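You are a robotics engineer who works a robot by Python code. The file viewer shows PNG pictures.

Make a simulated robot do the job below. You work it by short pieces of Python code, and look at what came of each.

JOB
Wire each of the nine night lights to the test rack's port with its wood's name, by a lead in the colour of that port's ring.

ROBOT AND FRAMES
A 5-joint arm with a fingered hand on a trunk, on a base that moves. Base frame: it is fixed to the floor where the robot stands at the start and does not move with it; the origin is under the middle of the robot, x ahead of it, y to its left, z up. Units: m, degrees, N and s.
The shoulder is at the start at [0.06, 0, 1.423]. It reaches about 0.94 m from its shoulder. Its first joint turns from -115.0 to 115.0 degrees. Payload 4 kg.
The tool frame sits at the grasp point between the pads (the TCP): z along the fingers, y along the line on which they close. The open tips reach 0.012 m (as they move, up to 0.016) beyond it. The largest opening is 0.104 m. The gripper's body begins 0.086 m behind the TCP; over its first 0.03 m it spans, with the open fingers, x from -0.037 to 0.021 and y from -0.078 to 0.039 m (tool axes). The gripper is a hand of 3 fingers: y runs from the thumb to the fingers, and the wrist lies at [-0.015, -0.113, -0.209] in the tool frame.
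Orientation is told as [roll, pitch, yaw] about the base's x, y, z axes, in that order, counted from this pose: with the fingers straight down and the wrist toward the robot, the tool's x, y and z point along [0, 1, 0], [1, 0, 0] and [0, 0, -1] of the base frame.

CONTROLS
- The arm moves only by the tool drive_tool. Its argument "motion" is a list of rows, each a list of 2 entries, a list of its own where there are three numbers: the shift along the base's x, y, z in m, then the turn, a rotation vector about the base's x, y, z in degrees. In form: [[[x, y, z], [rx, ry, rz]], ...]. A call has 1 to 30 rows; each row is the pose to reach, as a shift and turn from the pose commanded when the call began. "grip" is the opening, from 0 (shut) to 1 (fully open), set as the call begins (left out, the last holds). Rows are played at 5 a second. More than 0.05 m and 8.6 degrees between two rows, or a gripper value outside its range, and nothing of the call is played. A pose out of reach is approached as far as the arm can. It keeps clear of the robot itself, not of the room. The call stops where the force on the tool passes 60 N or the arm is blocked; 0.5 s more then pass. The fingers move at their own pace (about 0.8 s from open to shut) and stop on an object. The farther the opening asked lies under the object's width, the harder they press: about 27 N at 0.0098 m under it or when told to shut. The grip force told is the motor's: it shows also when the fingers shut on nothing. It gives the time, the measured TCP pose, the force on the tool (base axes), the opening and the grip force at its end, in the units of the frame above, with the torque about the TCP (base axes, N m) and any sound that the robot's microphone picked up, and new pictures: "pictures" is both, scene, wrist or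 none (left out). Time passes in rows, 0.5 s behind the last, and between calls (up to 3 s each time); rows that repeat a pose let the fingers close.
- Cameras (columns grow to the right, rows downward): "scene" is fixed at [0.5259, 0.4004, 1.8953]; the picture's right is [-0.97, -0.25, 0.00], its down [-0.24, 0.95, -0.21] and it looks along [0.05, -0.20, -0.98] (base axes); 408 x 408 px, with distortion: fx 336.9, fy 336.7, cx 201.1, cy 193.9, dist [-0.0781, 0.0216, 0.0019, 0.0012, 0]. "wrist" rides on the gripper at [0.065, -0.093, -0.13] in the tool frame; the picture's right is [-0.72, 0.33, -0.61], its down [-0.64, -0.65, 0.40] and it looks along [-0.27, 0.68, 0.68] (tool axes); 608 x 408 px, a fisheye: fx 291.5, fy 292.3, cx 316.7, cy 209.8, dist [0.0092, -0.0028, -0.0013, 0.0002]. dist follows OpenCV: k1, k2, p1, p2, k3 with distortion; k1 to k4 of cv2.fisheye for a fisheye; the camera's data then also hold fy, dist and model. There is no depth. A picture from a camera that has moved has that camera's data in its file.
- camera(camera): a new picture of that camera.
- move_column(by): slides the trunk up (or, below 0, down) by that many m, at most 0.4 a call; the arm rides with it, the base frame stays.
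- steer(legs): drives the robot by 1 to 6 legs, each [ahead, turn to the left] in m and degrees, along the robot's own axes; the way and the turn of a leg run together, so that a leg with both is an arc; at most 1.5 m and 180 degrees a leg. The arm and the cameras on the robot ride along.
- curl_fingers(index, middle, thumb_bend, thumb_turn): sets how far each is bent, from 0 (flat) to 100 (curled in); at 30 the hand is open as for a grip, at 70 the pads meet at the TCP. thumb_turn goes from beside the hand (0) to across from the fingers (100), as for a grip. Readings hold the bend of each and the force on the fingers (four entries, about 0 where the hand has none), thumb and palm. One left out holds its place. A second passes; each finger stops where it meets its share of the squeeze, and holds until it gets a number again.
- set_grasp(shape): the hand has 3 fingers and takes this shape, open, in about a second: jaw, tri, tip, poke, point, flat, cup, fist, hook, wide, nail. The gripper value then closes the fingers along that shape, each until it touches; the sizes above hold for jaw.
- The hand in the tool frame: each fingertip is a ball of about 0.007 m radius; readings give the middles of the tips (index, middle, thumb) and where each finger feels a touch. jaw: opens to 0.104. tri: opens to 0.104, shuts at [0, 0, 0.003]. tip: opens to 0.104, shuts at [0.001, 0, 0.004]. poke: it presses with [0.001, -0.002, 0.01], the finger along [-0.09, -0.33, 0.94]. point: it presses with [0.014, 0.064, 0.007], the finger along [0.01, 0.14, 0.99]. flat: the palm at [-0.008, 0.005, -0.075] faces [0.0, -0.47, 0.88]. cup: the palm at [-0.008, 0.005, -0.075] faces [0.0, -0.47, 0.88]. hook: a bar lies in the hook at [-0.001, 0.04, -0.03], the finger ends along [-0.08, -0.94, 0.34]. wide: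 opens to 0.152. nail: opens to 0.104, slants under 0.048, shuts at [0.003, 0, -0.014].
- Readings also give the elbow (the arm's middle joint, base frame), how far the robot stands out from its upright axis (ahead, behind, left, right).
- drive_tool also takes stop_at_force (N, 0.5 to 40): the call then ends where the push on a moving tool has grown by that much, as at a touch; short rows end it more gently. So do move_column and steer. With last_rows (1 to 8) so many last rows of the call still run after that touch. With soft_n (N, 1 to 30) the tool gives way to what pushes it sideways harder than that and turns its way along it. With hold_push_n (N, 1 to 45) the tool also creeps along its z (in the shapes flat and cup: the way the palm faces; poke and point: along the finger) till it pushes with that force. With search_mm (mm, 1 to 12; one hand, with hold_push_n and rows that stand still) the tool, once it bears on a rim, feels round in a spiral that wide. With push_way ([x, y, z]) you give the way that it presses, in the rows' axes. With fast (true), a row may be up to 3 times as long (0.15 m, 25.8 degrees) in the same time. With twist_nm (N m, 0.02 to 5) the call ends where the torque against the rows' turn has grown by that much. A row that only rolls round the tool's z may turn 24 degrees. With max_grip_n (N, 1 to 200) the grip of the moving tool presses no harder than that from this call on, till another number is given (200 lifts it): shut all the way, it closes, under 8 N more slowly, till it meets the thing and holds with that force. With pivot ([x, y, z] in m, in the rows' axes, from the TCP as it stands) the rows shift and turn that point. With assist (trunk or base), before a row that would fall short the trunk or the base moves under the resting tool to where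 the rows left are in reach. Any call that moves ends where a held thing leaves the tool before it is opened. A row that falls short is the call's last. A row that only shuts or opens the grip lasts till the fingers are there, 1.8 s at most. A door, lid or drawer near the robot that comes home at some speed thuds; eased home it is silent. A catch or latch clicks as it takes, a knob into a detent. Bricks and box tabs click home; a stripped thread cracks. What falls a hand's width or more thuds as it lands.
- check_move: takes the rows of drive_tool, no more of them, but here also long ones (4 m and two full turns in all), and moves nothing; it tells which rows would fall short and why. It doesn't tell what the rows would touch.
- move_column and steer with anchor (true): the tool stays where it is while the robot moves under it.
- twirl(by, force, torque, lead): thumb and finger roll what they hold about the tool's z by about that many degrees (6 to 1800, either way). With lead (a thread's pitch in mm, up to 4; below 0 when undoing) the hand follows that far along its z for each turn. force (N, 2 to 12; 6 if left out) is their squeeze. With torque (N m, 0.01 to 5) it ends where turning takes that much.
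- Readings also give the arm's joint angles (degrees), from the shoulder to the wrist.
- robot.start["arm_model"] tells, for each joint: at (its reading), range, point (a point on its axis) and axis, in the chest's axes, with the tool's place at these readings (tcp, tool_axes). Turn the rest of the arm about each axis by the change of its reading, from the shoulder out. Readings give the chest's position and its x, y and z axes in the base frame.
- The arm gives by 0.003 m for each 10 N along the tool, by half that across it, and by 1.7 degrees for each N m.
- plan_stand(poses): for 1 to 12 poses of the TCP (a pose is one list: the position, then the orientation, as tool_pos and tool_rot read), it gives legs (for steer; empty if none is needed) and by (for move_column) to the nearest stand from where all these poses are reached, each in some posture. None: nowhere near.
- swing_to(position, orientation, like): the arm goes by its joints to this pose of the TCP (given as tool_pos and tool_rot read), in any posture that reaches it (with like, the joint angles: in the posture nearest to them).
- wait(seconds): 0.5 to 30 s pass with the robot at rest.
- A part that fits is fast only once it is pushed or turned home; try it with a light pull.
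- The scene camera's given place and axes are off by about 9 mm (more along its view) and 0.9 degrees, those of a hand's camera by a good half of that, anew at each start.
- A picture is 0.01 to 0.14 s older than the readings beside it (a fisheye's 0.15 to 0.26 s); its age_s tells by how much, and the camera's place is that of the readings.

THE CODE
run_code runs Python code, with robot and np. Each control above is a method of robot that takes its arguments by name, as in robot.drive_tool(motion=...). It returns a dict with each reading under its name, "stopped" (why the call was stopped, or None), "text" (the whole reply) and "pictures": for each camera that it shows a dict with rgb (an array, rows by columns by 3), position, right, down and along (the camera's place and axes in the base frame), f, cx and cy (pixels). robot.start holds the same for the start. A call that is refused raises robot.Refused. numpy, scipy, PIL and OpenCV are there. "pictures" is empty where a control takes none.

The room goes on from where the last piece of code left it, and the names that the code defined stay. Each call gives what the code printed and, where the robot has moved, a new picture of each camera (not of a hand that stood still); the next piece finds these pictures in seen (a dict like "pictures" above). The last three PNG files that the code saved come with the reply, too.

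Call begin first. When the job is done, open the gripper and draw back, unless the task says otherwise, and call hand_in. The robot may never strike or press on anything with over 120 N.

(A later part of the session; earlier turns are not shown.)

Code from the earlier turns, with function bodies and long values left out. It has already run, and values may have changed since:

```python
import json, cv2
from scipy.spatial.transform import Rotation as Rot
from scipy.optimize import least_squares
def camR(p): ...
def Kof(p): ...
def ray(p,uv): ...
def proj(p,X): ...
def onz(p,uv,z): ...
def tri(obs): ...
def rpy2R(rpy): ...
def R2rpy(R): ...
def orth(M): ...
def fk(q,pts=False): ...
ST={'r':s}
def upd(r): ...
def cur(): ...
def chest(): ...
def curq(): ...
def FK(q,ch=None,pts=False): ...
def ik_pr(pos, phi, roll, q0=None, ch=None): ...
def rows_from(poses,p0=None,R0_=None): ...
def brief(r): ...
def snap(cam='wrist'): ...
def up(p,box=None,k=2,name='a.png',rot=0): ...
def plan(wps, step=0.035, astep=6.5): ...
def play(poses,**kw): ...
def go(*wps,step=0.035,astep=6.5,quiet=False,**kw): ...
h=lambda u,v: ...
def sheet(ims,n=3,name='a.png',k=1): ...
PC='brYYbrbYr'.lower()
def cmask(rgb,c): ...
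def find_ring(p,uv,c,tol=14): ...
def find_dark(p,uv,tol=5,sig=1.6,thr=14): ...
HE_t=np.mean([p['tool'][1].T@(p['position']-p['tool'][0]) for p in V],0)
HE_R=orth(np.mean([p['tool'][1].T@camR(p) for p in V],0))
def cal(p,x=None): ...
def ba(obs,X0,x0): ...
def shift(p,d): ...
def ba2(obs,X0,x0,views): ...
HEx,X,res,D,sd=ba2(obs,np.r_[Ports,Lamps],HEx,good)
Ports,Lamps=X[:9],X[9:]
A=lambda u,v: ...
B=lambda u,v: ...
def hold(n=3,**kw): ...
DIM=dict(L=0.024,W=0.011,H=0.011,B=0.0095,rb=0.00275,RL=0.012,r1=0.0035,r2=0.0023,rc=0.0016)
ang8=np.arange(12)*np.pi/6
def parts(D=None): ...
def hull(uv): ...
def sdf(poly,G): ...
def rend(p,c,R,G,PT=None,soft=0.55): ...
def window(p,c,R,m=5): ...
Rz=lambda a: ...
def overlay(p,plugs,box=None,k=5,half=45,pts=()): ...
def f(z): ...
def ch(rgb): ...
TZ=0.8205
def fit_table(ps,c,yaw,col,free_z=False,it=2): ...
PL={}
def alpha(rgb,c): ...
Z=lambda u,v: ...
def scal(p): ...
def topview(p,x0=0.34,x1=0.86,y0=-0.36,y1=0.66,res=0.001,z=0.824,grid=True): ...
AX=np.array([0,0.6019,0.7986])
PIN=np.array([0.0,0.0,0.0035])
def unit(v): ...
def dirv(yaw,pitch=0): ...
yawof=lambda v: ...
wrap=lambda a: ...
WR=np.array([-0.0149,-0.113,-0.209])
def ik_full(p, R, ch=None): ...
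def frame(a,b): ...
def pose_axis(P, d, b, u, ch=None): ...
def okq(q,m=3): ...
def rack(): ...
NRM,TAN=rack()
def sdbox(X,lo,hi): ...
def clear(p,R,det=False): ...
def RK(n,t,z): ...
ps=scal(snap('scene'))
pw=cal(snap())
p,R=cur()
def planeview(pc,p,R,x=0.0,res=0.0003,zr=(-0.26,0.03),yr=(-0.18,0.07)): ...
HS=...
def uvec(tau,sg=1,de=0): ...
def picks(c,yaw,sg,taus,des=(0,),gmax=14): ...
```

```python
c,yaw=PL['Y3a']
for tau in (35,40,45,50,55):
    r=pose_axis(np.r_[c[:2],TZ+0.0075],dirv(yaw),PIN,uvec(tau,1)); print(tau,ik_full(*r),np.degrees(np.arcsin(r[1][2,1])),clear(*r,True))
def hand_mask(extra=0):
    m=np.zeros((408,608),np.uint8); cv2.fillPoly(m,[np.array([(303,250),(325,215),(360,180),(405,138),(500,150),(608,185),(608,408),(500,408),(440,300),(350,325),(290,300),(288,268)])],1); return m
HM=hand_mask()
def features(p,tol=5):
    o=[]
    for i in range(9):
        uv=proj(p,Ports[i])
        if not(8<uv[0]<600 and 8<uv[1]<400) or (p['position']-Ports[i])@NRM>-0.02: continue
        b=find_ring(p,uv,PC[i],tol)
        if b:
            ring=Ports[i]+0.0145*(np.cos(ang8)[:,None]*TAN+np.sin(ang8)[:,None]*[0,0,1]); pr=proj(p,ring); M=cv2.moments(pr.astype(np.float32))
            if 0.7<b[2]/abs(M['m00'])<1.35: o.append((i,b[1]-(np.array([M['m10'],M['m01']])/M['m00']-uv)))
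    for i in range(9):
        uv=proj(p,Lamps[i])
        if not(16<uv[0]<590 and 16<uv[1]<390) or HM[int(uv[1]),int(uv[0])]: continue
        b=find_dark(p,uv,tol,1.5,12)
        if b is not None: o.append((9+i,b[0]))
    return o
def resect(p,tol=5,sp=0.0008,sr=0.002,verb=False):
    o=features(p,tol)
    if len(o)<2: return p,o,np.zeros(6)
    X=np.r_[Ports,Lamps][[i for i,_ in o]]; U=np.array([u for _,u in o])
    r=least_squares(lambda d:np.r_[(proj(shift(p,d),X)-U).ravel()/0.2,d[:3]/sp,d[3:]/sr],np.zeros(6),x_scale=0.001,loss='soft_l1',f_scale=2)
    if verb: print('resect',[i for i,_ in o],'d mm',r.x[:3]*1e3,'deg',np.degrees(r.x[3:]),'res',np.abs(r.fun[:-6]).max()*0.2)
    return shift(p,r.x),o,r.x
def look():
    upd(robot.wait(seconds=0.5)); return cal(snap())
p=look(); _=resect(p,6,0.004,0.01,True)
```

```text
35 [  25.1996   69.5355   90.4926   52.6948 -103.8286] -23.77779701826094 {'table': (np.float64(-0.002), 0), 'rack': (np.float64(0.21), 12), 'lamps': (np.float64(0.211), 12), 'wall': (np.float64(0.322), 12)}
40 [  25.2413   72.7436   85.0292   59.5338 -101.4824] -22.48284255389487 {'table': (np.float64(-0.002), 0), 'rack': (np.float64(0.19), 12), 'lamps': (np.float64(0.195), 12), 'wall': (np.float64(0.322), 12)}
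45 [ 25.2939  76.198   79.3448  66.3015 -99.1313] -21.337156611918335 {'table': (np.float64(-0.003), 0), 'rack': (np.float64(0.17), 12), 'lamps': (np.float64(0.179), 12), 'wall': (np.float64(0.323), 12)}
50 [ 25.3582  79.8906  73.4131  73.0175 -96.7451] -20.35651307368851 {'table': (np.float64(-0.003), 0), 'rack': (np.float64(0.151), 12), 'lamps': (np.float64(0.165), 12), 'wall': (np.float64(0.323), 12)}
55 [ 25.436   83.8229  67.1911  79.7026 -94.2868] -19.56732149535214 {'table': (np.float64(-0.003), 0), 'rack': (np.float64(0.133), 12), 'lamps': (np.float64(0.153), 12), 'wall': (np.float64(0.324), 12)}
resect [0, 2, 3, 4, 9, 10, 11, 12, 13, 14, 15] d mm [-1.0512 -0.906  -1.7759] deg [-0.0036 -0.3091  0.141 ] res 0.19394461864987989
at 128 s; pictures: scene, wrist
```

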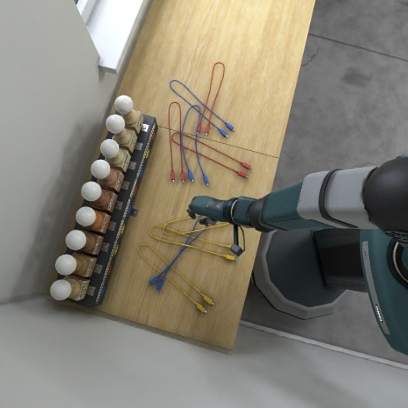

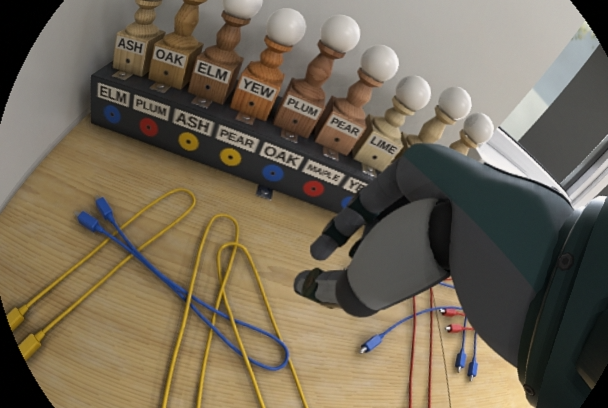

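```python
def wp_of(p,R):
    q=ik_full(p,R); return (np.array(p,float),q[1]+q[2]+q[3],q[4])
def plan(wps,step=0.035,astep=6.5,minclear=0.0):
    q=curq(); p,R=cur(); phi=q[1]+q[2]+q[3]; roll=q[4]; poses=[]; qs=[]; c0=min(clear(p,R)-0.002,minclear)
    for (P,PH,RO) in wps:
        P=np.array(P,float); qe,e=ik_pr(P,PH,RO,q); Re=FK(qe)[1]; Rs=FK(q)[1]
        ang=max(np.degrees(Rot.from_matrix(Re@Rs.T).magnitude()),np.hypot(RO-roll,PH-phi))
        n=int(max(1,np.ceil(np.linalg.norm(P-p)/step),np.ceil(ang/astep)))
        for attempt in range(4):
            seg=[]; sq=[]; qq=q; Rp=Rs; bad=False
            for i in range(1,n+1):
                a=i/n; qq,e=ik_pr(p+(P-p)*a,phi+(PH-phi)*a,roll+(RO-roll)*a,qq); po=FK(qq)
                if e>1e-4 or abs(qq[3])>114.5: raise Exception(f'unreachable {p+(P-p)*a} e={e} q={qq}')
                if clear(*po)<c0: raise Exception(f'too near {po[0]} {clear(*po,True)}')
                if np.degrees(Rot.from_matrix(po[1]@Rp.T).magnitude())>8: bad=True
                Rp=po[1]; seg.append(po); sq.append(qq)
            if not bad: break
            n=int(n*1.4)+1
        poses+=seg; qs+=sq; q=qq; p,phi,roll=P,PH,RO
    return poses,qs
def go(*wps,step=0.035,astep=6.5,quiet=True,minclear=0.0,**kw):
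    poses,qs=plan(wps,step,astep,minclear); r=play(poses,**kw)
    if not quiet or r['stopped']: brief(r)
    return r
def here(d=(0,0,0)):
    q=curq(); return (cur()[0]+np.array(d),q[1]+q[2]+q[3],q[4])
def off(w,d): return (w[0]+np.array(d),w[1],w[2])
UP=np.array([0,0,1.])
def grasp_wp(c,yaw,tau,sg=1,de=0,z=0.0075):
    return wp_of(*pose_axis(np.r_[c[:2],TZ+z],dirv(yaw),PIN,uvec(tau,sg,de)))
c,yaw=PL['B2a']
for o in picks(c,yaw,1,range(-45,-20,5),(-20,-15,-10,0,10,15,20))[:8]: print(o)
w=grasp_wp(c,yaw,-42,1,-8) if picks(c,yaw,1,[-42],[-8],8) else grasp_wp(c,yaw,-42,1,8)
print(w)
go(off(w,UP*0.12),off(w,UP*0.04),grip=0.23,quiet=False)
p=look(); c,yaw,e=fit_table([p],c,yaw,'b'); print(c,yaw,e)
up(overlay(p,[(c,Rz(yaw))],half=70,k=5),None,1)
```

```text
(np.float64(9.03607211045449), -40, -10, np.float64(2.0), array([ 37.1017,  68.3466, 112.9765, -54.9376, -52.378 ]))
(np.float64(9.381920099364999), -45, 0, np.float64(-9.4), array([ 36.1925,  67.1348, 112.3731, -48.5672, -67.4471]))
(np.float64(9.961717569732027), -35, -10, np.float64(-3.0), array([ 37.097 ,  65.6701, 111.6481, -44.4577, -52.3295]))
(np.float64(12.055245052564379), -30, -15, np.float64(-1.6), array([ 37.5601,  64.7954, 110.922 , -40.9056, -45.5059]))
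(np.float64(12.518372409951642), -40, 0, np.float64(-12.5), array([ 36.2592,  64.9675, 110.8076, -39.0817, -66.1768]))
(np.float64(14.281584193180691), -35, -15, np.float64(3.8), array([ 37.5729,  67.1696, 112.6165, -51.3921, -45.3698]))
(np.float64(14.451798619002561), -30, -10, np.float64(-7.5), array([ 37.1344,  63.8116, 109.4828, -34.3105, -51.7522]))
(np.float64(15.059608748949659), -45, -10, np.float64(8.1), array([ 37.2287,  71.9858, 113.2996, -66.0405, -51.5496]))
(array([0.5632, 0.1318, 0.8306]), np.float64(125.78143238355244), np.float64(-55.353771443813365))
t 132.3 stop None pos [0.5628, 0.1331, 0.8673] rot [-41.7, -0.8, 27.9] F [-0.4, 0.5, -0.5] T [-0.02, 0.0, -0.01] w 0.0245 gf 0.0 q [ 36.7  62.2 117.8 -54.1 -55.2]
[0.5661 0.1275 0.8257] 125.1144670739187 0.2621433829948346
at 133 s; pictures: scene, wrist, a.png
```

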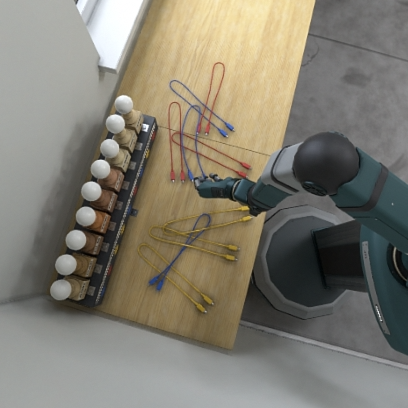

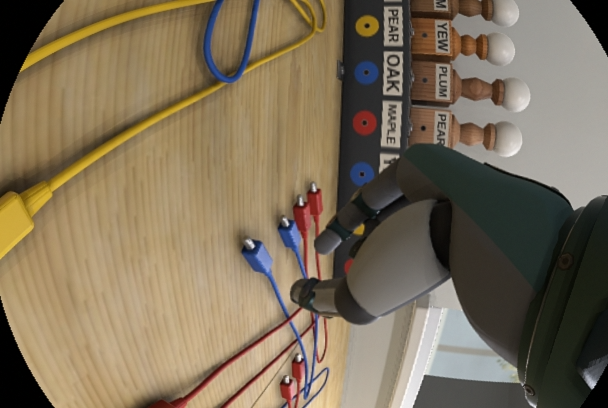

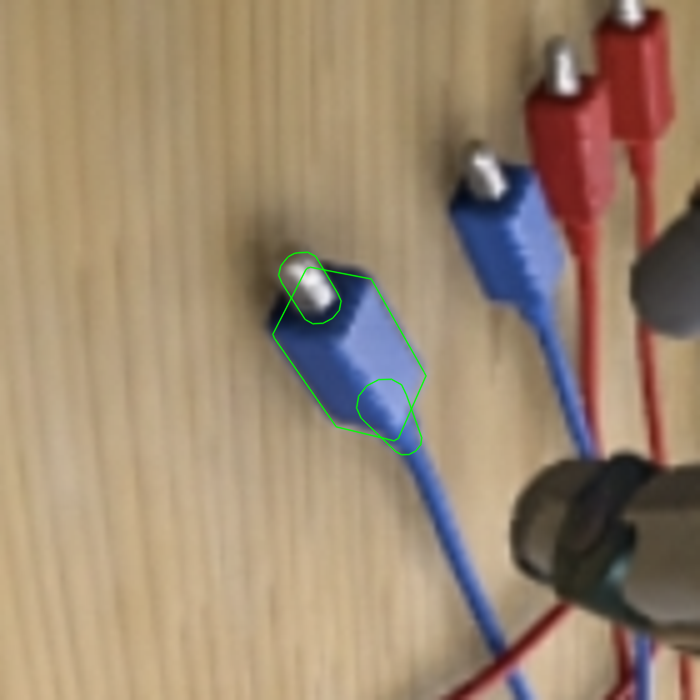

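```python
c=np.array([0.5635,0.1303,0.8257]); yaw=125.6
def line(d,n=None,step=0.004,**kw):
    d=np.array(d,float); n=n or max(1,int(np.ceil(np.linalg.norm(d)/step)))
    w=here(); q=curq(); p0,R0_=FK(q); poses=[]
    for i in range(1,n+1):
        q,e=ik_pr(p0+d*i/n,w[1],w[2],q); poses.append(FK(q))
    return upd(robot.drive_tool(motion=rows_from(poses,p0,R0_),**kw))
w=grasp_wp(c,yaw,-40,1,-10)
go(off(w,UP*0.016),grip=0.19); hold(2); brief(ST['r']); print(off(w,UP*0.016))
p=look(); i1=overlay(p,[(c,Rz(yaw))],half=60,k=5)
r=line(-UP*0.02,step=0.002,stop_at_force=2); print(r['text'])
p=look(); i2=overlay(p,[(c,Rz(yaw))],half=60,k=5); sheet([i1,i2],2)
```

```text
t 134.0 stop None pos [0.5631, 0.1318, 0.8498] rot [-40.0, -2.5, 25.7] F [0.1, 0.8, 0.6] T [0.01, 0.01, -0.01] w 0.0199 gf 0.0 q [ 37.1  65.6 115.3 -55.1 -52.3]
(array([0.5624, 0.1323, 0.8467]), np.float64(126.16175150277431), np.float64(-52.07218589741934))
t: 137.2
tool_pos: [0.5614, 0.1322, 0.8315]
tool_rot: [-40.0, -2.5, 25.7]
ft_force: [0.1, -0.2, 0.2]
ft_torque: [-0.01, 0.03, 0.01]
width: 0.0204
grip_force: 0.1
shape: tip
bend: [62.0, 93.0, 62.0, 100.0]
finger forces: [0.0, 0.0, 0.0, 0.0, 0.9, 0.1]
fingertips: [[-0.0006, 0.0173, 0.0042], [-0.009, -0.0035, -0.0469], [-0.0007, -0.0177, 0.0035]]
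touch: [-, -, [0.003, -0.0208, 0.0121]]
joint angles: [37.1, 68.5, 0.0, 113.3, 0.0, -56.0, -52.3]
elbow: [0.3734, 0.1963, 1.3539]
joints allow a turn about the tool's z of: [0.0, 0.0]
trunk travel left (down, up): [-0.776, 0.214]
robot x, y, heading: [-0.0005, 0.2521, 23.6]
stands out: [0.511, 0.286, 0.326, 0.349]
chest position: [-0.0004, 0.2497, 1.2618]
chest axes: [[0.9166, 0.3999, 0.0], [-0.3999, 0.9166, -0.0001], [0.0, 0.0, 1.0]]
stopped in row 10: the force on the tool changed by as much as was asked; the commanded pose now lies on the row's line, as far along as the tool got
at 138 s; pictures: scene, wrist, a.png
```

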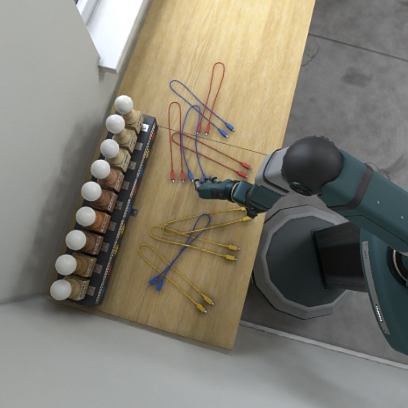

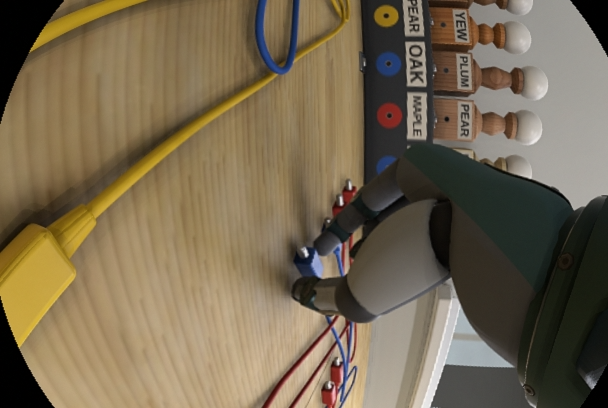

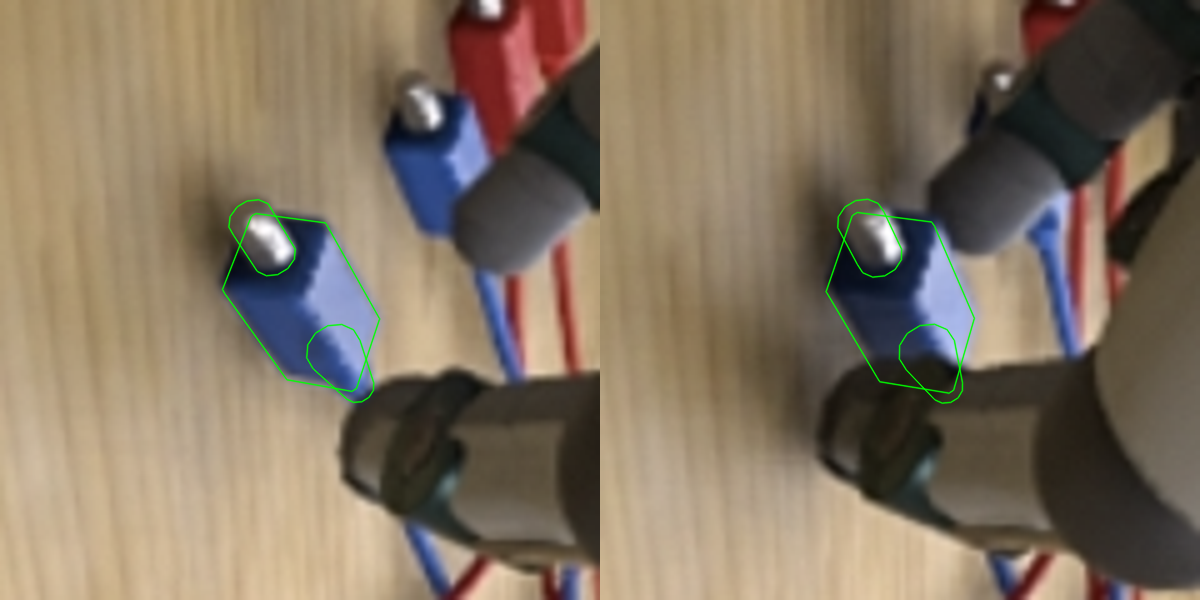

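```python
def tinfo(r=None):
    r=r or ST['r']; print('  w',r['width'],'gf',r['grip_force'],'ff',r['finger forces'],'tips',r['fingertips'][0],r['fingertips'][2],'touch',r.get('touch'),'F',r['ft_force'],'pos',r['tool_pos'])
r=hold(8,grip=0.0,max_grip_n=4); tinfo(); print(r['text'])
p=look(); tinfo(); up(overlay(p,[(c,Rz(yaw))],half=60,k=5),None,1)
```

```text
w 0.012 gf 3.0 ff [2.3, 0.0, 0.1, 0.0, 2.6, 0.0] tips [0.0012, 0.0108, 0.0044] [-0.0006, -0.0131, 0.0027] touch [[0.0004, 0.0058, 0.004], None, [0.001, -0.0077, 0.0027]] F [-0.4, 0.2, 0.0] pos [0.5615, 0.1323, 0.8314]
t: 140.0
tool_pos: [0.5615, 0.1323, 0.8314]
tool_rot: [-40.0, -2.5, 25.7]
ft_force: [-0.4, 0.2, 0.0]
mean force: [-0.04, 0.13, 0.5]
ft_torque: [0.03, -0.01, 0.02]
width: 0.012
grip_force: 3.0
shape: tip
bend: [67.0, 97.0, 65.0, 100.0]
finger forces: [2.3, 0.0, 0.1, 0.0, 2.6, 0.0]
fingertips: [[0.0012, 0.0108, 0.0044], [-0.0088, -0.0029, -0.0539], [-0.0006, -0.0131, 0.0027]]
touch: [[0.0004, 0.0058, 0.004], -, [0.001, -0.0077, 0.0027]]
joint angles: [37.1, 68.5, 0.0, 113.3, 0.0, -56.0, -52.3]
elbow: [0.3742, 0.1976, 1.3516]
joints allow a turn about the tool's z of: [0.0, 0.0]
trunk travel left (down, up): [-0.776, 0.214]
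robot x, y, heading: [-0.0005, 0.2521, 23.6]
stands out: [0.507, 0.286, 0.326, 0.349]
chest position: [-0.0003, 0.2496, 1.2619]
chest axes: [[0.9165, 0.3999, 0.0], [-0.3999, 0.9165, 0.0], [0.0, 0.0, 1.0]]
  w 0.012 gf 2.8 ff [2.3, 0.0, 0.1, 0.0, 2.5, 0.0] tips [0.0012, 0.0108, 0.0044] [-0.0006, -0.0131, 0.0027] touch [[0.0003, 0.0061, 0.0036], None, [0.0014, -0.0069, 0.0032]] F [0.4, 1.0, 0.1] pos [0.5615, 0.1323, 0.8314]
at 141 s; pictures: scene, wrist, a.png
```

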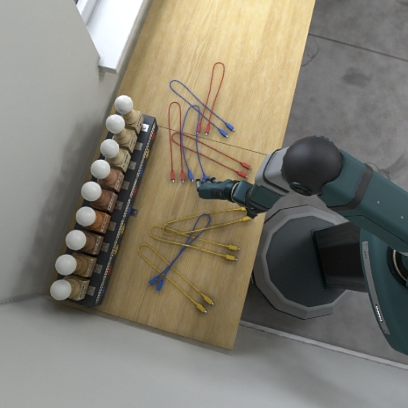

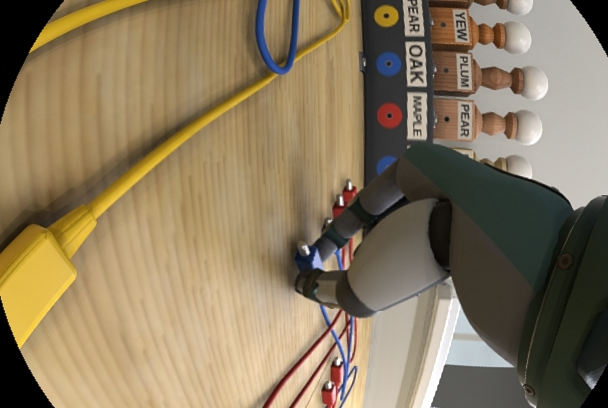

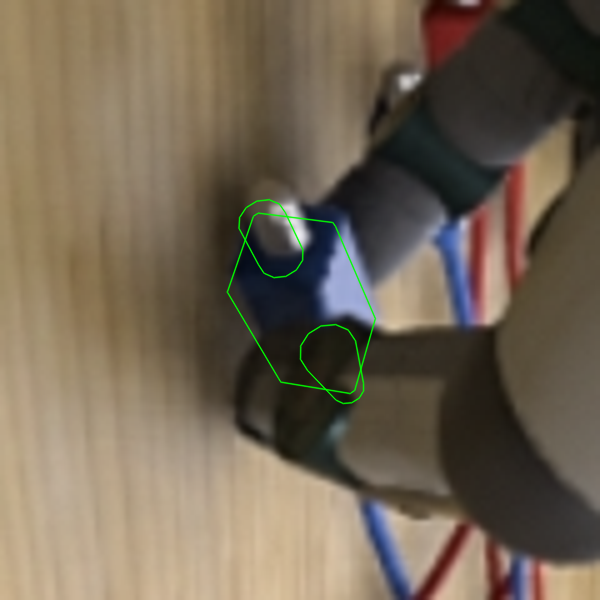

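```python
def tau_pr(tau):
    t=np.radians(tau); phi=np.arccos(-0.7986*np.cos(t)); return np.degrees(phi),np.degrees(np.arcsin(np.sin(t)/np.sin(phi)))
def wp_pin(P,phi,roll,b=PIN):
    p=np.array(P,float)
    for i in range(3):
        q,e=ik_pr(p,phi,roll); R=FK(q)[1]; p=P-R@b
    return (p,phi,roll)
def pinpt(): p,R=cur(); return p+R@PIN
def curtau(): return np.degrees(np.arcsin(cur()[1][2,0]))
def pivot(t1,dz=0.0,dxy=(0,0),step=3.0,**kw):
    P=pinpt(); t0=curtau(); n=int(np.ceil(abs(t1-t0)/step)); q=curq(); p0,R0_=cur(); poses=[]
    for i in range(1,n+1):
        w=wp_pin(P+np.r_[dxy,0]*i/n+UP*dz*min(1,3*i/n),*tau_pr(t0+(t1-t0)*i/n)); q,e=ik_pr(*w,q); assert e<1e-4 and okq(q,1); poses.append(FK(q)); assert clear(*poses[-1])>-0.002,clear(*poses[-1],True)
    return upd(robot.drive_tool(motion=rows_from(poses,p0,R0_)+rows_from(poses[-1:],p0,R0_),**kw))
ims=[]
for t in (-15,10,35):
    r=pivot(t,0.0003 if t==-15 else 0); p=look(); tinfo(); print(r['stopped'],pinpt(),curtau()); ims.append(p['rgb'][200:330,250:380])
sheet(ims,3,k=4)
```

```text
w 0.0107 gf 3.5 ff [1.4, 0.0, 0.0, 0.0, 1.4, 0.0] tips [0.0012, 0.0103, 0.0029] [-0.0002, -0.0119, 0.003] touch [[0.0002, 0.0047, 0.0039], None, [0.0008, -0.007, 0.0021]] F [-0.2, 0.7, 0.3] pos [0.5627, 0.1318, 0.8335]
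None [0.5628 0.1309 0.8301] -14.699977106079123
  w 0.011 gf 2.9 ff [1.9, 0.0, 0.0, 0.1, 1.8, 0.0] tips [0.0012, 0.0103, 0.0029] [-0.0007, -0.0126, 0.0028] touch [[-0.0005, 0.0051, 0.0021], None, [0.0013, -0.0069, 0.0028]] F [0.0, 1.0, 0.2] pos [0.5638, 0.1298, 0.8337]
None [0.5641 0.1303 0.8303] 9.69986574976696
  w 0.0103 gf 3.0 ff [1.7, 0.1, 0.0, 0.1, 1.4, 0.0] tips [0.0012, 0.0103, 0.0029] [0.0, -0.011, 0.0031] touch [[-0.0002, 0.0046, 0.003], None, [0.0014, -0.0074, 0.0032]] F [-0.2, 0.8, -0.1] pos [0.5629, 0.1297, 0.8331]
None [0.5646 0.1308 0.8302] 34.79902958130888
at 150 s; pictures: scene, wrist, a.png
```

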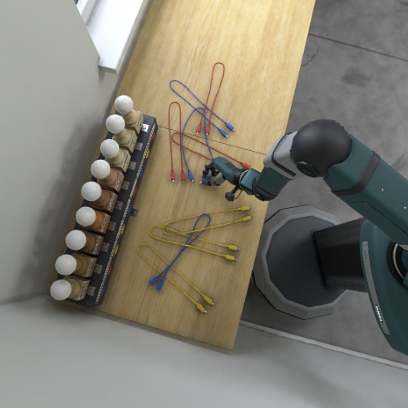

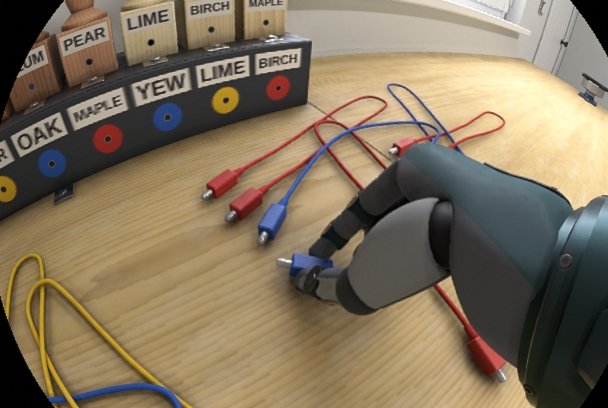

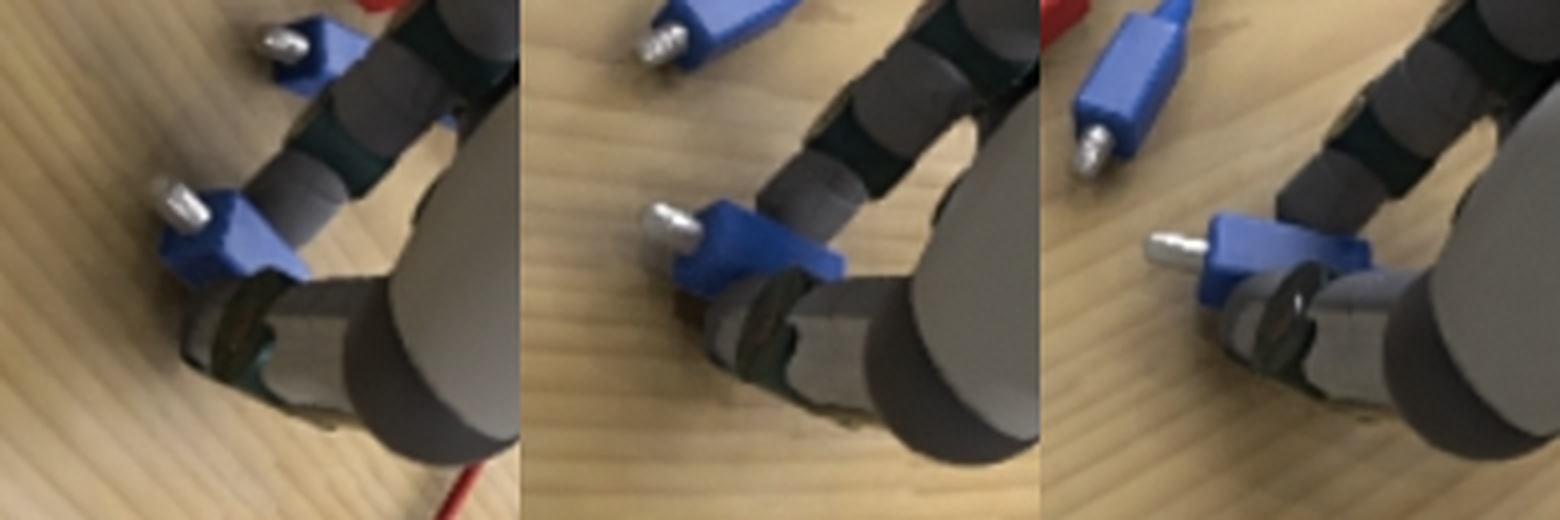

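```python
DIM.update(L=0.0245,W=0.0118,H=0.0105)
HE_Rc=HE_R@Rot.from_rotvec(HEx[3:]).as_matrix(); HE_tc=HE_t+HEx[:3]
def toolcam(p):
    q=dict(p); q['position']=HE_tc; q['right'],q['down'],q['along']=HE_Rc.T; return q
def tool_from_cam(p):
    R=camR(p)@HE_Rc.T; return p['position']-R@HE_tc,R
TM=np.zeros((408,608),np.uint8); cv2.fillPoly(TM,[np.array([(293,283),(296,273),(304,266),(320,263),(335,265),(345,263),(352,245),(380,215),(450,200),(450,330),(350,322),(315,303),(298,294)])],1)
def plugR(th,de,ro,sg=1):
    # plug axes in tool frame: x along plug, y along tool y (pads)
    u=uvec(th*sg,sg,de); y=unit(np.array([0,1.,0])-u*u[1]); R=np.array([u,y,np.cross(u,y)]).T
    return R@Rot.from_euler('x',ro,degrees=True).as_matrix()
def fit_hand(ps,col,th0,y0=-0.001,sg=1,c0=None,verb=True):
    ps=[toolcam(p) for p in ps]; PT=parts(); u=uvec(th0*sg,sg); w=np.array([-sg*np.sin(np.radians(th0)),0,np.cos(np.radians(th0))])
    c0=PIN+w*0.003 if c0 is None else np.array(c0); z=np.r_[c0[0]*1e3,y0*1e3,c0[2]*1e3,th0,0,0]
    for soft,m in ((1.5,9),(0.55,4)):
        G=window(ps[0],z[:3]*1e-3,plugR(*z[3:],sg),m); G=G[TM[G[:,1],G[:,0]]==0]; a=np.mean([alpha(p['rgb'],col)[G[:,1],G[:,0]] for p in ps],0)
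        def f(z): return np.r_[rend(ps[0],z[:3]*1e-3,plugR(*z[3:],sg),G,PT,soft)-a,0.5*(z[1]-y0*1e3)/0.3,0.5*z[4]/2,0.5*z[5]/3,0.5*(z[3]-th0)/15]
        r=least_squares(f,z,loss='soft_l1',f_scale=0.4,x_scale=[1,1,1,3,3,3],max_nfev=40); z=r.x
    c,R=z[:3]*1e-3,plugR(*z[3:],sg); tip=c+R[:,0]*(DIM['L']/2+DIM['B'])
    if verb: print('in hand c',z[:3].round(1),'th,de,ro',z[3:].round(1),'tip',(tip*1e3).round(1),'pinch back/up',(((PIN-c)@R)*1e3).round(1),'rms',round(np.sqrt(np.mean(r.fun[:-4]**2)),2))
    return c,R
def ymid(n=3):
    ys=[]
    for i in range(n):
        r=upd(robot.wait(seconds=0.5)); t=r.get('touch')
        if t and t[0] and t[2]: ys.append((t[0][1]+t[2][1])/2)
    return np.mean(ys) if ys else -0.001
i0=ST['r']; c_,R_=fit_hand([p],'b',35); i1=overlay(toolcam(p),[(c_,R_)],(265,225,355,305),6)
r=hold(6,grip=0.0,max_grip_n=200); tinfo()
r=line(UP*0.04,step=0.008); y0=ymid(); p=look(); tinfo(); print(y0)
c_,R_=fit_hand([p],'b',35,y0); i2=overlay(toolcam(p),[(c_,R_)],(265,225,355,305),6); sheet([i1,i2],2)
```

```text
in hand c [ 0.8 -0.9  5.5] th,de,ro [ 35.2 -10.5  -1.2] tip [18.3 -4.9 17.8] pinch back/up [-2.   0.6 -1.1] rms 0.12
  w 0.0095 gf 12.0 ff [9.3, 0.0, 0.0, 0.0, 9.4, 0.1] tips [0.0005, 0.0089, 0.0028] [-0.0016, -0.0098, 0.0021] touch [[0.0002, 0.0062, 0.0026], None, [0.0005, -0.0069, 0.0027]] F [0.2, -0.7, -0.2] pos [0.563, 0.1297, 0.8331]
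  w 0.0099 gf 12.2 ff [10.0, 0.0, 0.1, 0.1, 9.9, 0.0] tips [0.0005, 0.0089, 0.0028] [-0.0002, -0.0096, 0.0022] touch [[0.0007, 0.0055, 0.0023], None, [0.0014, -0.0064, 0.0021]] F [0.2, -0.3, 0.1] pos [0.5618, 0.13, 0.8714]
-0.0010833333333333335
in hand c [ 0.7 -0.9  4.7] th,de,ro [37.7 -5.3 -9.7] tip [17.9 -2.9 18. ] pinch back/up [-1.4  0.8 -0.4] rms 0.14
at 158 s; pictures: scene, wrist, a.png
```

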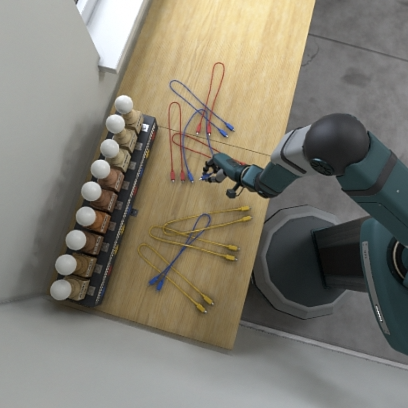

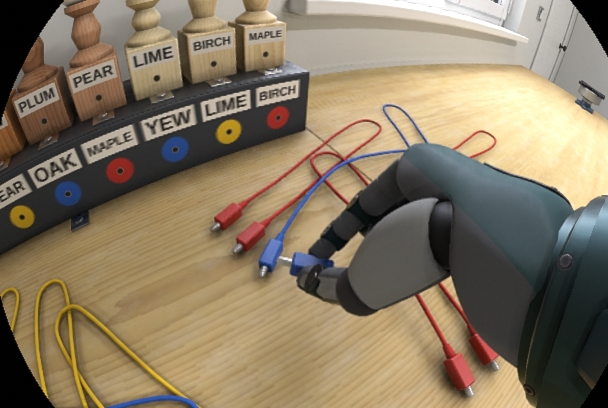

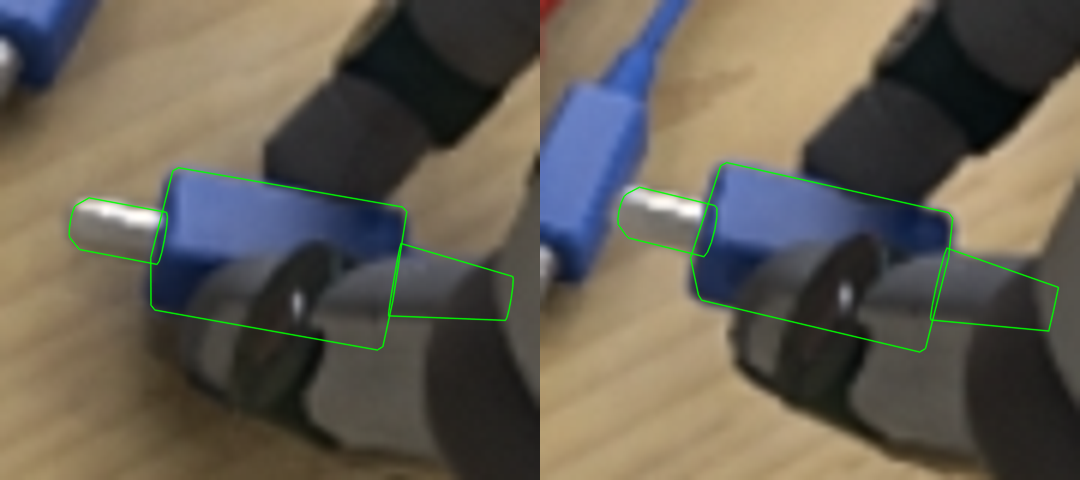

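```python
r=line(-UP*0.033,step=0.008); r=line(-UP*0.012,step=0.002,stop_at_force=2); tinfo(); print(r['stopped'],pinpt())
p=look(); c_,R_=fit_hand([p],'b',35,y0); i1=overlay(toolcam(p),[(c_,R_)],(265,225,355,305),6)
pt,Rt=tool_from_cam(p); print('world',pt+Rt@c_,yawof(Rt@R_[:,0]),(Rt@R_)[2])
hold(4,grip=0.24); p=look(); tinfo(); i2=overlay(toolcam(p),[],(265,225,355,305),6)
line(UP*0.03,step=0.008); p=look(); c,yaw,e=fit_table([p],pt+Rt@c_,yawof(Rt@R_[:,0]),'b'); print(c,yaw,e,'hand h',yawof(cur()[1]@uvec(35)))
sheet([i1,i2,overlay(p,[(c,Rz(yaw))],half=40,k=6)],3)
```

```text
w 0.0088 gf 14.5 ff [11.9, 0.0, 0.1, 0.0, 13.7, 0.0] tips [0.0005, 0.0089, 0.0028] [-0.0002, -0.0096, 0.0022] touch [[0.0008, 0.0046, 0.0028], None, [-0.0005, -0.0082, 0.0047]] F [0.0, -0.7, 1.3] pos [0.5614, 0.1285, 0.8316]
stopped in row 6: the force on the tool changed by as much as was asked; the commanded pose now lies on the row's line, as far along as the tool got [0.5631 0.1296 0.8287]
in hand c [ 0.8 -1.   5.4] th,de,ro [37.5 -3.  -1.3] tip [18.  -2.1 18.6] pinch back/up [-1.8  0.9 -1. ] rms 0.14
world [0.5651 0.1316 0.8285] 35.943270850558605 [-0.0437  0.023  -0.9988]
  w 0.0207 gf 0.1 ff [0.6, 0.0, 0.0, 0.1, 1.9, 0.0] tips [0.0009, 0.0183, 0.0041] [0.0009, -0.019, 0.0029] touch [[-0.0054, 0.0201, 0.0118], None, [-0.0048, -0.0214, 0.0119]] F [0.4, 0.4, 2.1] pos [0.5614, 0.1285, 0.832]
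[0.5799 0.123  0.8257] 284.44486298221096 0.3174902152777296 hand h 32.90052359691479
at 165 s; pictures: scene, wrist, a.png
```

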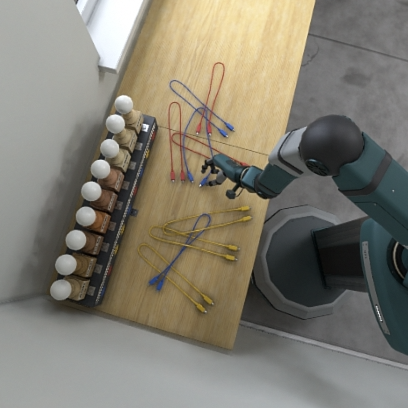

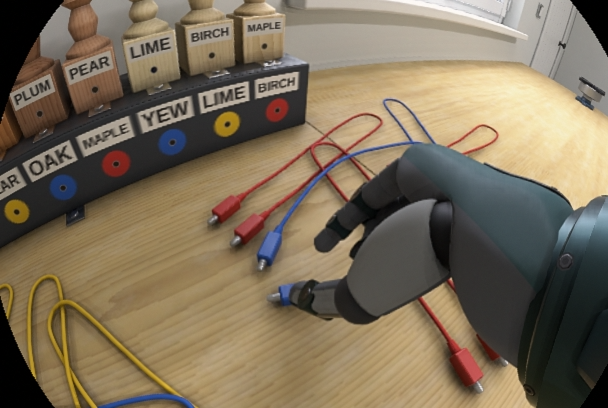

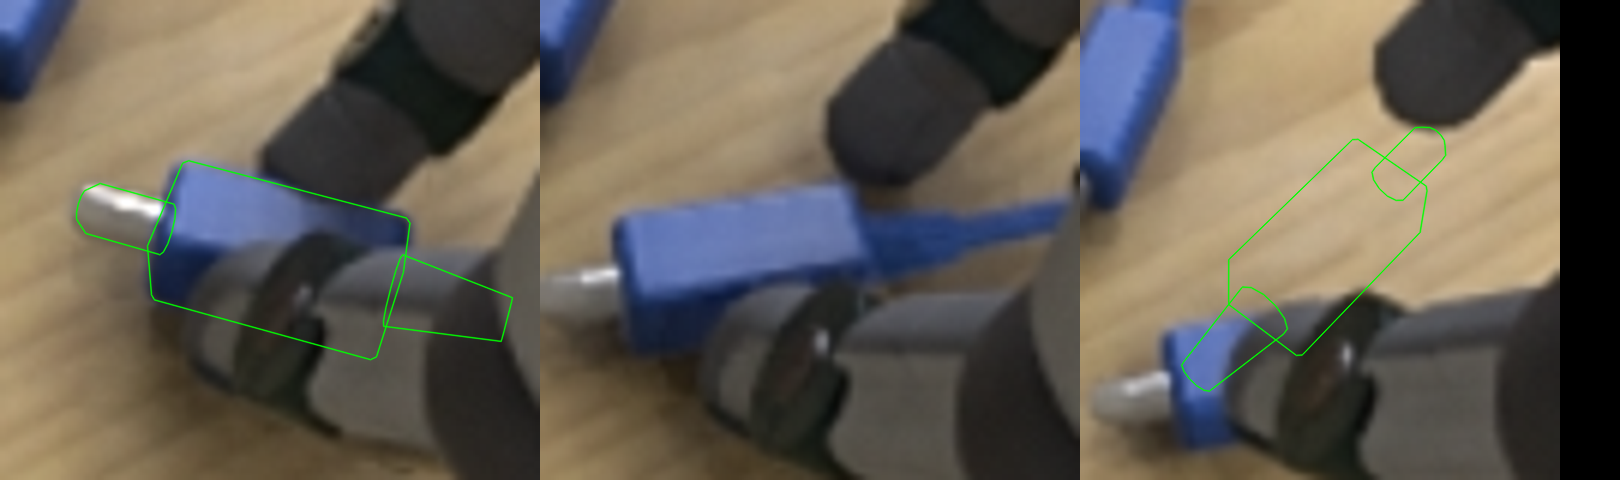

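```python
def tipsov(p,tips,box,k=6):
    q=toolcam(p); im=overlay(q,[],box,k,pts=[np.array(tips[0]),np.array(tips[2])])
    for t in (tips[0],tips[2]):
        u=(proj(q,np.array(t))-box[:2]+.5)*k-.5; cv2.circle(im,(int(u[0]),int(u[1])),int(0.007/np.linalg.norm(t-HE_tc)*291.5*k),(0,255,0),1)
    return im
i1=tipsov(p,ST['r']['fingertips'],(275,225,355,320))
LOG=[]
def inspect_wp(c,h=0.065,t=(0.045,-0.025)):
    return wp_pin(np.r_[c[:2],TZ],143,0,np.array([t[0],t[1],h]))
def settle(w,tol=0.0012,n=2):
    for i in range(n):
        hold(2); e=w[0]-cur()[0]; q=curq()
        LOG.append(np.r_[e*1e3,w[1]-q[1:4].sum(),w[2]-q[4]])
        if np.linalg.norm(e)<tol and np.abs(LOG[-1][3:]).max()<0.7: break
        go(w)
c=np.array([0.565,0.133,0.8257])
w=inspect_wp(c); go(here(UP*0.03),w); e0=w[0]-cur()[0]; r=upd(robot.wait(seconds=0.5)); e1=w[0]-cur()[0]; r=hold(2); print(e0,e1,w[0]-cur()[0])
p=look(); c,yaw,e=fit_table([p],c,65,'b'); print(c,yaw,e)
sheet([i1,overlay(p,[(c,Rz(yaw))],half=45,k=6)],2)
```

```text
[0.0005 0.0006 0.0015] [0.     0.0002 0.0015] [0.     0.0002 0.0015]
[0.5695 0.1401 0.8257] 67.82892109236887 0.12981656706498867
at 169 s; pictures: scene, wrist, a.png
```

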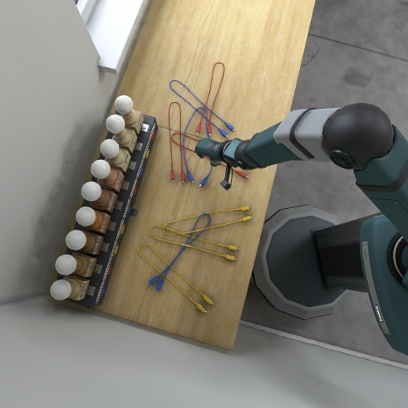

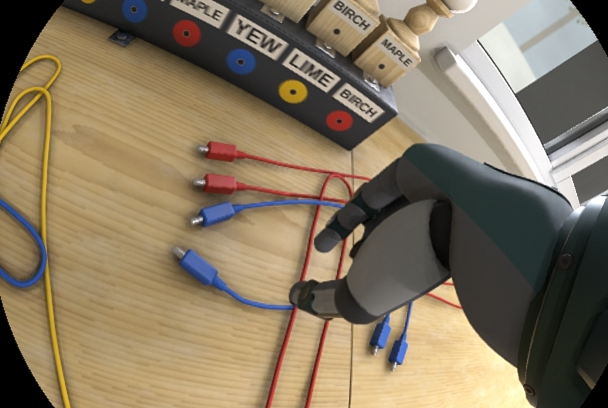

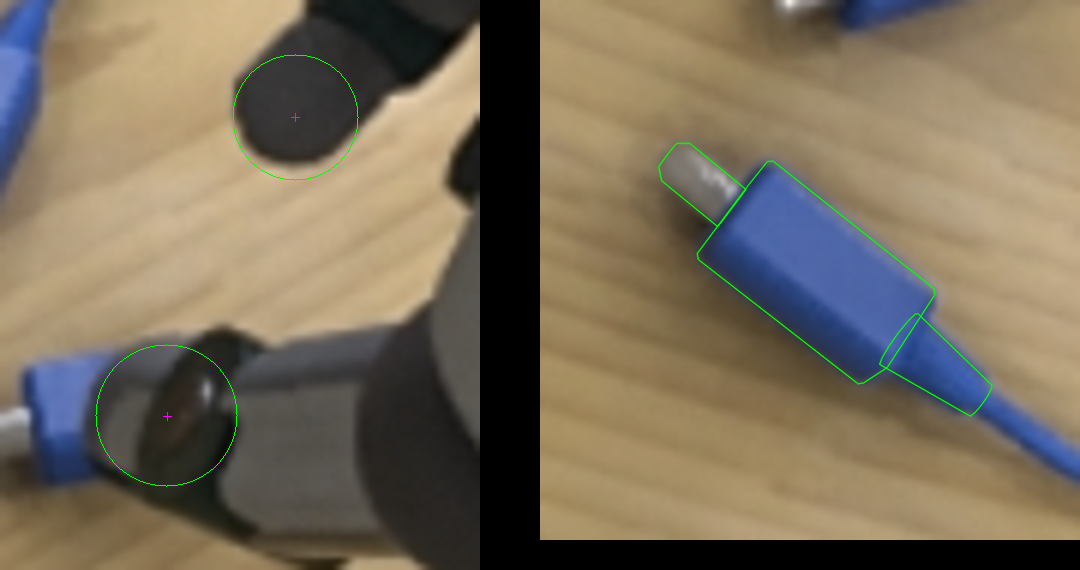

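```python
def inspect(c,yaw,col,via=True):
    w=inspect_wp(c); wps=[w]
    if cur()[0][2]<0.875: wps=[here(UP*(0.88-cur()[0][2]))]+wps
    if via and np.linalg.norm(cur()[0]-w[0])>0.1: wps.insert(-1,off(w,UP*0.04))
    go(*wps); p=look(); c,yaw,e=fit_table([p],c,yaw,col); print('plug',c,round(yaw,1),'rms',round(e,2))
    return c,yaw,p
def best_pick(c,yaw,sg=1,taus=range(-36,46,3),des=(0,-6,6,-12,12,-18,18),gmax=7):
    o=picks(c,yaw,sg,taus,des,gmax); 
    if not o: return None
    print('pick tau',o[0][1],'de',o[0][2],'gam',o[0][3],o[0][4].round()); return o[0][1],o[0][2]
def touchdown(d=0.02,f=2):
    r=line(-UP*d,step=0.002,stop_at_force=f)
    return r
def grab(c,yaw,tau,de,sg=1,back=0.0015,g=0.2,side=0.0):
    cc=c-dirv(yaw)*back+dirv(yaw+90)*side; w=grasp_wp(cc,yaw,tau,sg,de,0.0083)
    go(off(w,UP*0.045),off(w,UP*0.014),grip=g); settle(off(w,UP*0.014))
    r=touchdown(0.02); h=pinpt()[2]-TZ; print('touch h',round(h*1e3,1),'xy err',((pinpt()-cc)[:2]*1e3).round(1),r.get('touch'),bool(r['stopped']))
    return h
def crop(p,box=(255,215,365,315),k=4): return overlay(p,[],box,k)
tau,de=best_pick(c,yaw); h=grab(c,yaw,tau,de); p=look(); ims=[crop(p)]
hold(7,grip=0.0,max_grip_n=4); tinfo(); p=look(); ims.append(crop(p)); z0=pinpt()[2]
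r=pivot(35,0.0003,dirv(50)[:2]*0.015); print(pinpt()[2]-z0); touchdown(0.006,1.5); tinfo(); p=look(); print(pinpt()[2]-z0)
c_,R_=fit_hand([p],'b',35); ims.append(overlay(toolcam(p),[(c_,R_)],(255,215,365,315),4)); pt,Rt=tool_from_cam(p); print('world',pt+Rt@c_,(Rt@R_)[2])
r=hold(6,grip=0.0,max_grip_n=200); y0=ymid(); tinfo(); p=look()
c_,R_=fit_hand([p],'b',35,y0); ims.append(overlay(toolcam(p),[(c_,R_)],(255,215,365,315),4)); pt,Rt=tool_from_cam(p); print('world',pt+Rt@c_,(Rt@R_)[2])
sheet(ims,4)
```

```text
pick tau 0 de 6 gam -0.2 [ 40.  63. 107. -27.   0.]
touch h 9.0 xy err [-0.9 -1. ] [None, None, [0.0036, -0.022, 0.0114]] True
  w 0.0059 gf 4.1 ff [4.9, 0.1, 0.1, 0.1, 6.2, 0.0] tips [0.0013, 0.0094, 0.0039] [-0.0003, -0.0125, 0.0031] touch [[0.0016, 0.0048, 0.0037], None, [-0.0006, -0.0087, 0.0048]] F [-0.2, -0.6, 1.5] pos [0.5679, 0.1376, 0.8334]
-0.00046395676605226477
  w 0.0073 gf 4.4 ff [4.8, 0.0, 0.0, 0.0, 4.8, 0.0] tips [0.0012, 0.0099, 0.0054] [0.001, -0.0121, 0.0022] touch [[0.0012, 0.0055, 0.0043], None, [0.0009, -0.0051, 0.0031]] F [0.0, -0.8, 1.4] pos [0.5762, 0.1498, 0.8325]
-0.0003639567660522758
in hand c [ 1.  -0.9  3.9] th,de,ro [31.2  2.  -6.4] tip [19.6 -0.1 15.1] pinch back/up [-1.   0.9  0.3] rms 0.13
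world [0.5795 0.1523 0.831 ] [ 0.0658  0.1072 -0.9921]
  w 0.0047 gf 26.6 ff [26.6, 0.0, 0.0, 0.0, 26.5, 0.1] tips [0.0009, 0.0088, 0.004] [0.0001, -0.0113, 0.0023] touch [[0.001, 0.0056, 0.0037], None, [0.0009, -0.0056, 0.003]] F [0.6, 0.7, 1.0] pos [0.5762, 0.1498, 0.8324]
in hand c [0.2 0.4 5.4] th,de,ro [31.5 -0.2 -6.1] tip [18.7  0.3 16.7] pinch back/up [-1.1 -0.2 -1.5] rms 0.17
world [0.5804 0.1515 0.8292] [ 0.061   0.1047 -0.9926]
at 185 s; pictures: scene, wrist, a.png
```

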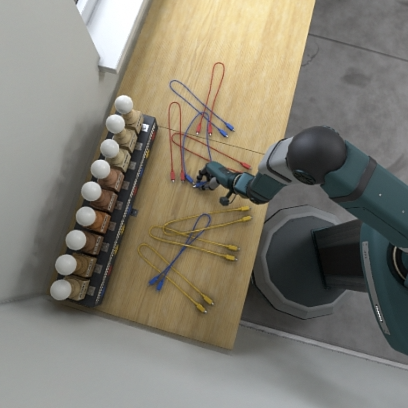

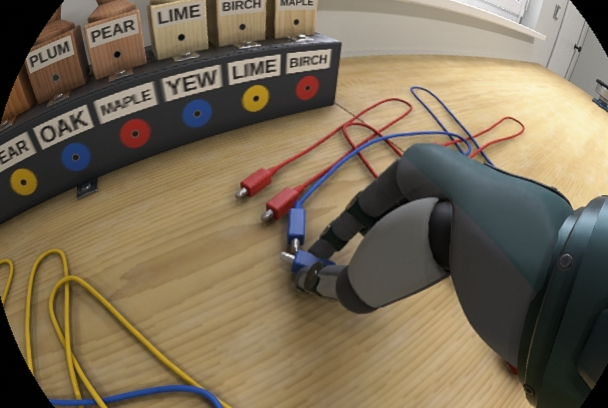

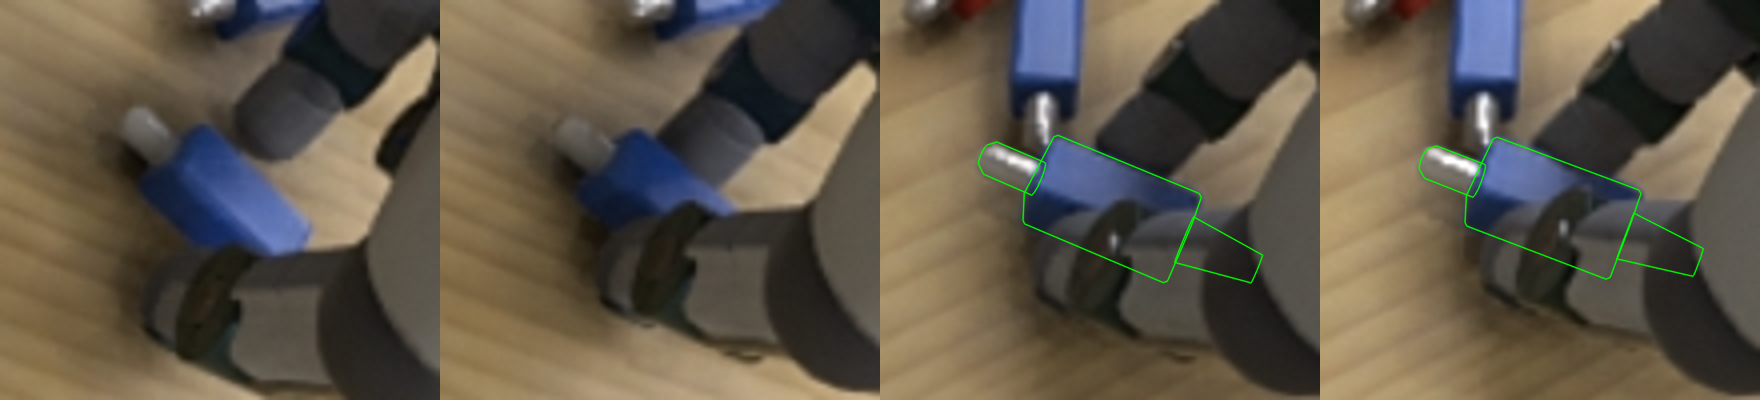

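```python
TM2=cv2.dilate(TM,np.ones((13,9),np.uint8))
def fit_hand(ps,col,th0,y0=-0.001,sg=1,c0=None,verb=True,sde=2.0,sth=15):
    ps=[toolcam(p) for p in ps]; PT=parts(); w=np.array([-sg*np.sin(np.radians(th0)),0,np.cos(np.radians(th0))])
    c0=PIN+w*0.002 if c0 is None else np.array(c0); z=np.r_[c0[0]*1e3,y0*1e3,c0[2]*1e3,th0,0,0]
    for soft,m in ((1.2,7),(0.55,3.5)):
        G=window(ps[0],z[:3]*1e-3,plugR(*z[3:],sg),m); a=np.mean([alpha(p['rgb'],col)[G[:,1],G[:,0]] for p in ps],0)
        k=(TM2[G[:,1],G[:,0]]==0)|(a>0.85); G=G[k]; a=a[k]
        def f(z): return np.r_[rend(ps[0],z[:3]*1e-3,plugR(*z[3:],sg),G,PT,soft)-a]
        def g(z):
            e=f(z); return np.r_[e/np.sqrt(np.sqrt(1+(e/0.4)**2)),0.5*(z[1]-y0*1e3)/0.2,0.5*z[4]/sde,0.5*z[5]/3,0.5*(z[3]-th0)/sth]
        r=least_squares(g,z,x_scale=[1,1,1,3,3,3],max_nfev=40); z=r.x
    c,R=z[:3]*1e-3,plugR(*z[3:],sg); tip=c+R[:,0]*(DIM['L']/2+DIM['B'])
    if verb: print('in hand c',z[:3].round(1),'th,de,ro',z[3:].round(1),'tip',(tip*1e3).round(1),'pinch fwd/up',(((PIN-c)@R)*1e3)[[0,2]].round(1),'rms',round(np.sqrt(np.mean(f(z)**2)),2))
    return c,R
def tipof(c,R): return c+R[:,0]*(DIM['L']/2+DIM['B'])
def ins_wp(T,c_,R_,so): return wp_of(*pose_axis(T-NRM*so,NRM,tipof(c_,R_),R_[:,0]))
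def rk(v): return np.array([v@NRM,v@TAN,v[2]])
T=Ports[4]
line(UP*0.06,step=0.008); brief(ST['r'])
w=ins_wp(T,c_,R_,0.015); print(w)
go(off(w,-NRM*0.05+UP*0.04),off(w,-NRM*0.02),w,step=0.02,astep=5); settle(w); y0=ymid(); tinfo()
p=look(); pr,o,d=resect(p,5,verb=True); c_,R_=fit_hand([p],'b',32,y0)
pt,Rt=tool_from_cam(pr); print('tip rel',rk(pt+Rt@tipof(c_,R_)-T)*1e3,'dir',np.degrees(rk(Rt@R_[:,0])[1:]))
up(overlay(pr,[(pt+Rt@c_,Rt@R_)],(235,200,365,320),6,pts=[T]),None,1)
```

```text
t 187.4 stop None pos [0.5755, 0.1494, 0.8919] rot [35.1, 0.1, -54.5] F [-0.5, -0.2, -0.1] T [0.02, 0.01, 0.0] w 0.0047 gf 27.3 q [ 40.9  58.6 118.5 -46.2  49.4]
(array([0.7321, 0.289 , 0.8555]), np.float64(155.46630902588356), np.float64(110.93645541377464))
  w 0.0045 gf 26.4 ff [25.7, 0.1, 0.0, 0.0, 25.8, 0.1] tips [0.0009, 0.0088, 0.004] [0.0001, -0.0113, 0.0023] touch [[0.0009, 0.0053, 0.0039], None, [0.001, -0.0063, 0.003]] F [0.6, -0.4, -0.9] pos [0.7321, 0.2894, 0.8548]
resect [3, 4, 5, 6, 12, 13, 14] d mm [ 0.0586 -2.1854 -0.5421] deg [ 0.7397 -0.053   0.3073] res 1.9096650429320334
in hand c [0.9 0.1 4.9] th,de,ro [30.3 -1.5 -0.7] tip [19.7 -0.4 15.8] pinch fwd/up [-1.5 -0.7] rms 0.12
tip rel [-13.4649   0.2395   1.4623] dir [0.2561 1.5902]
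at 196 s; pictures: scene, wrist, a.png
```

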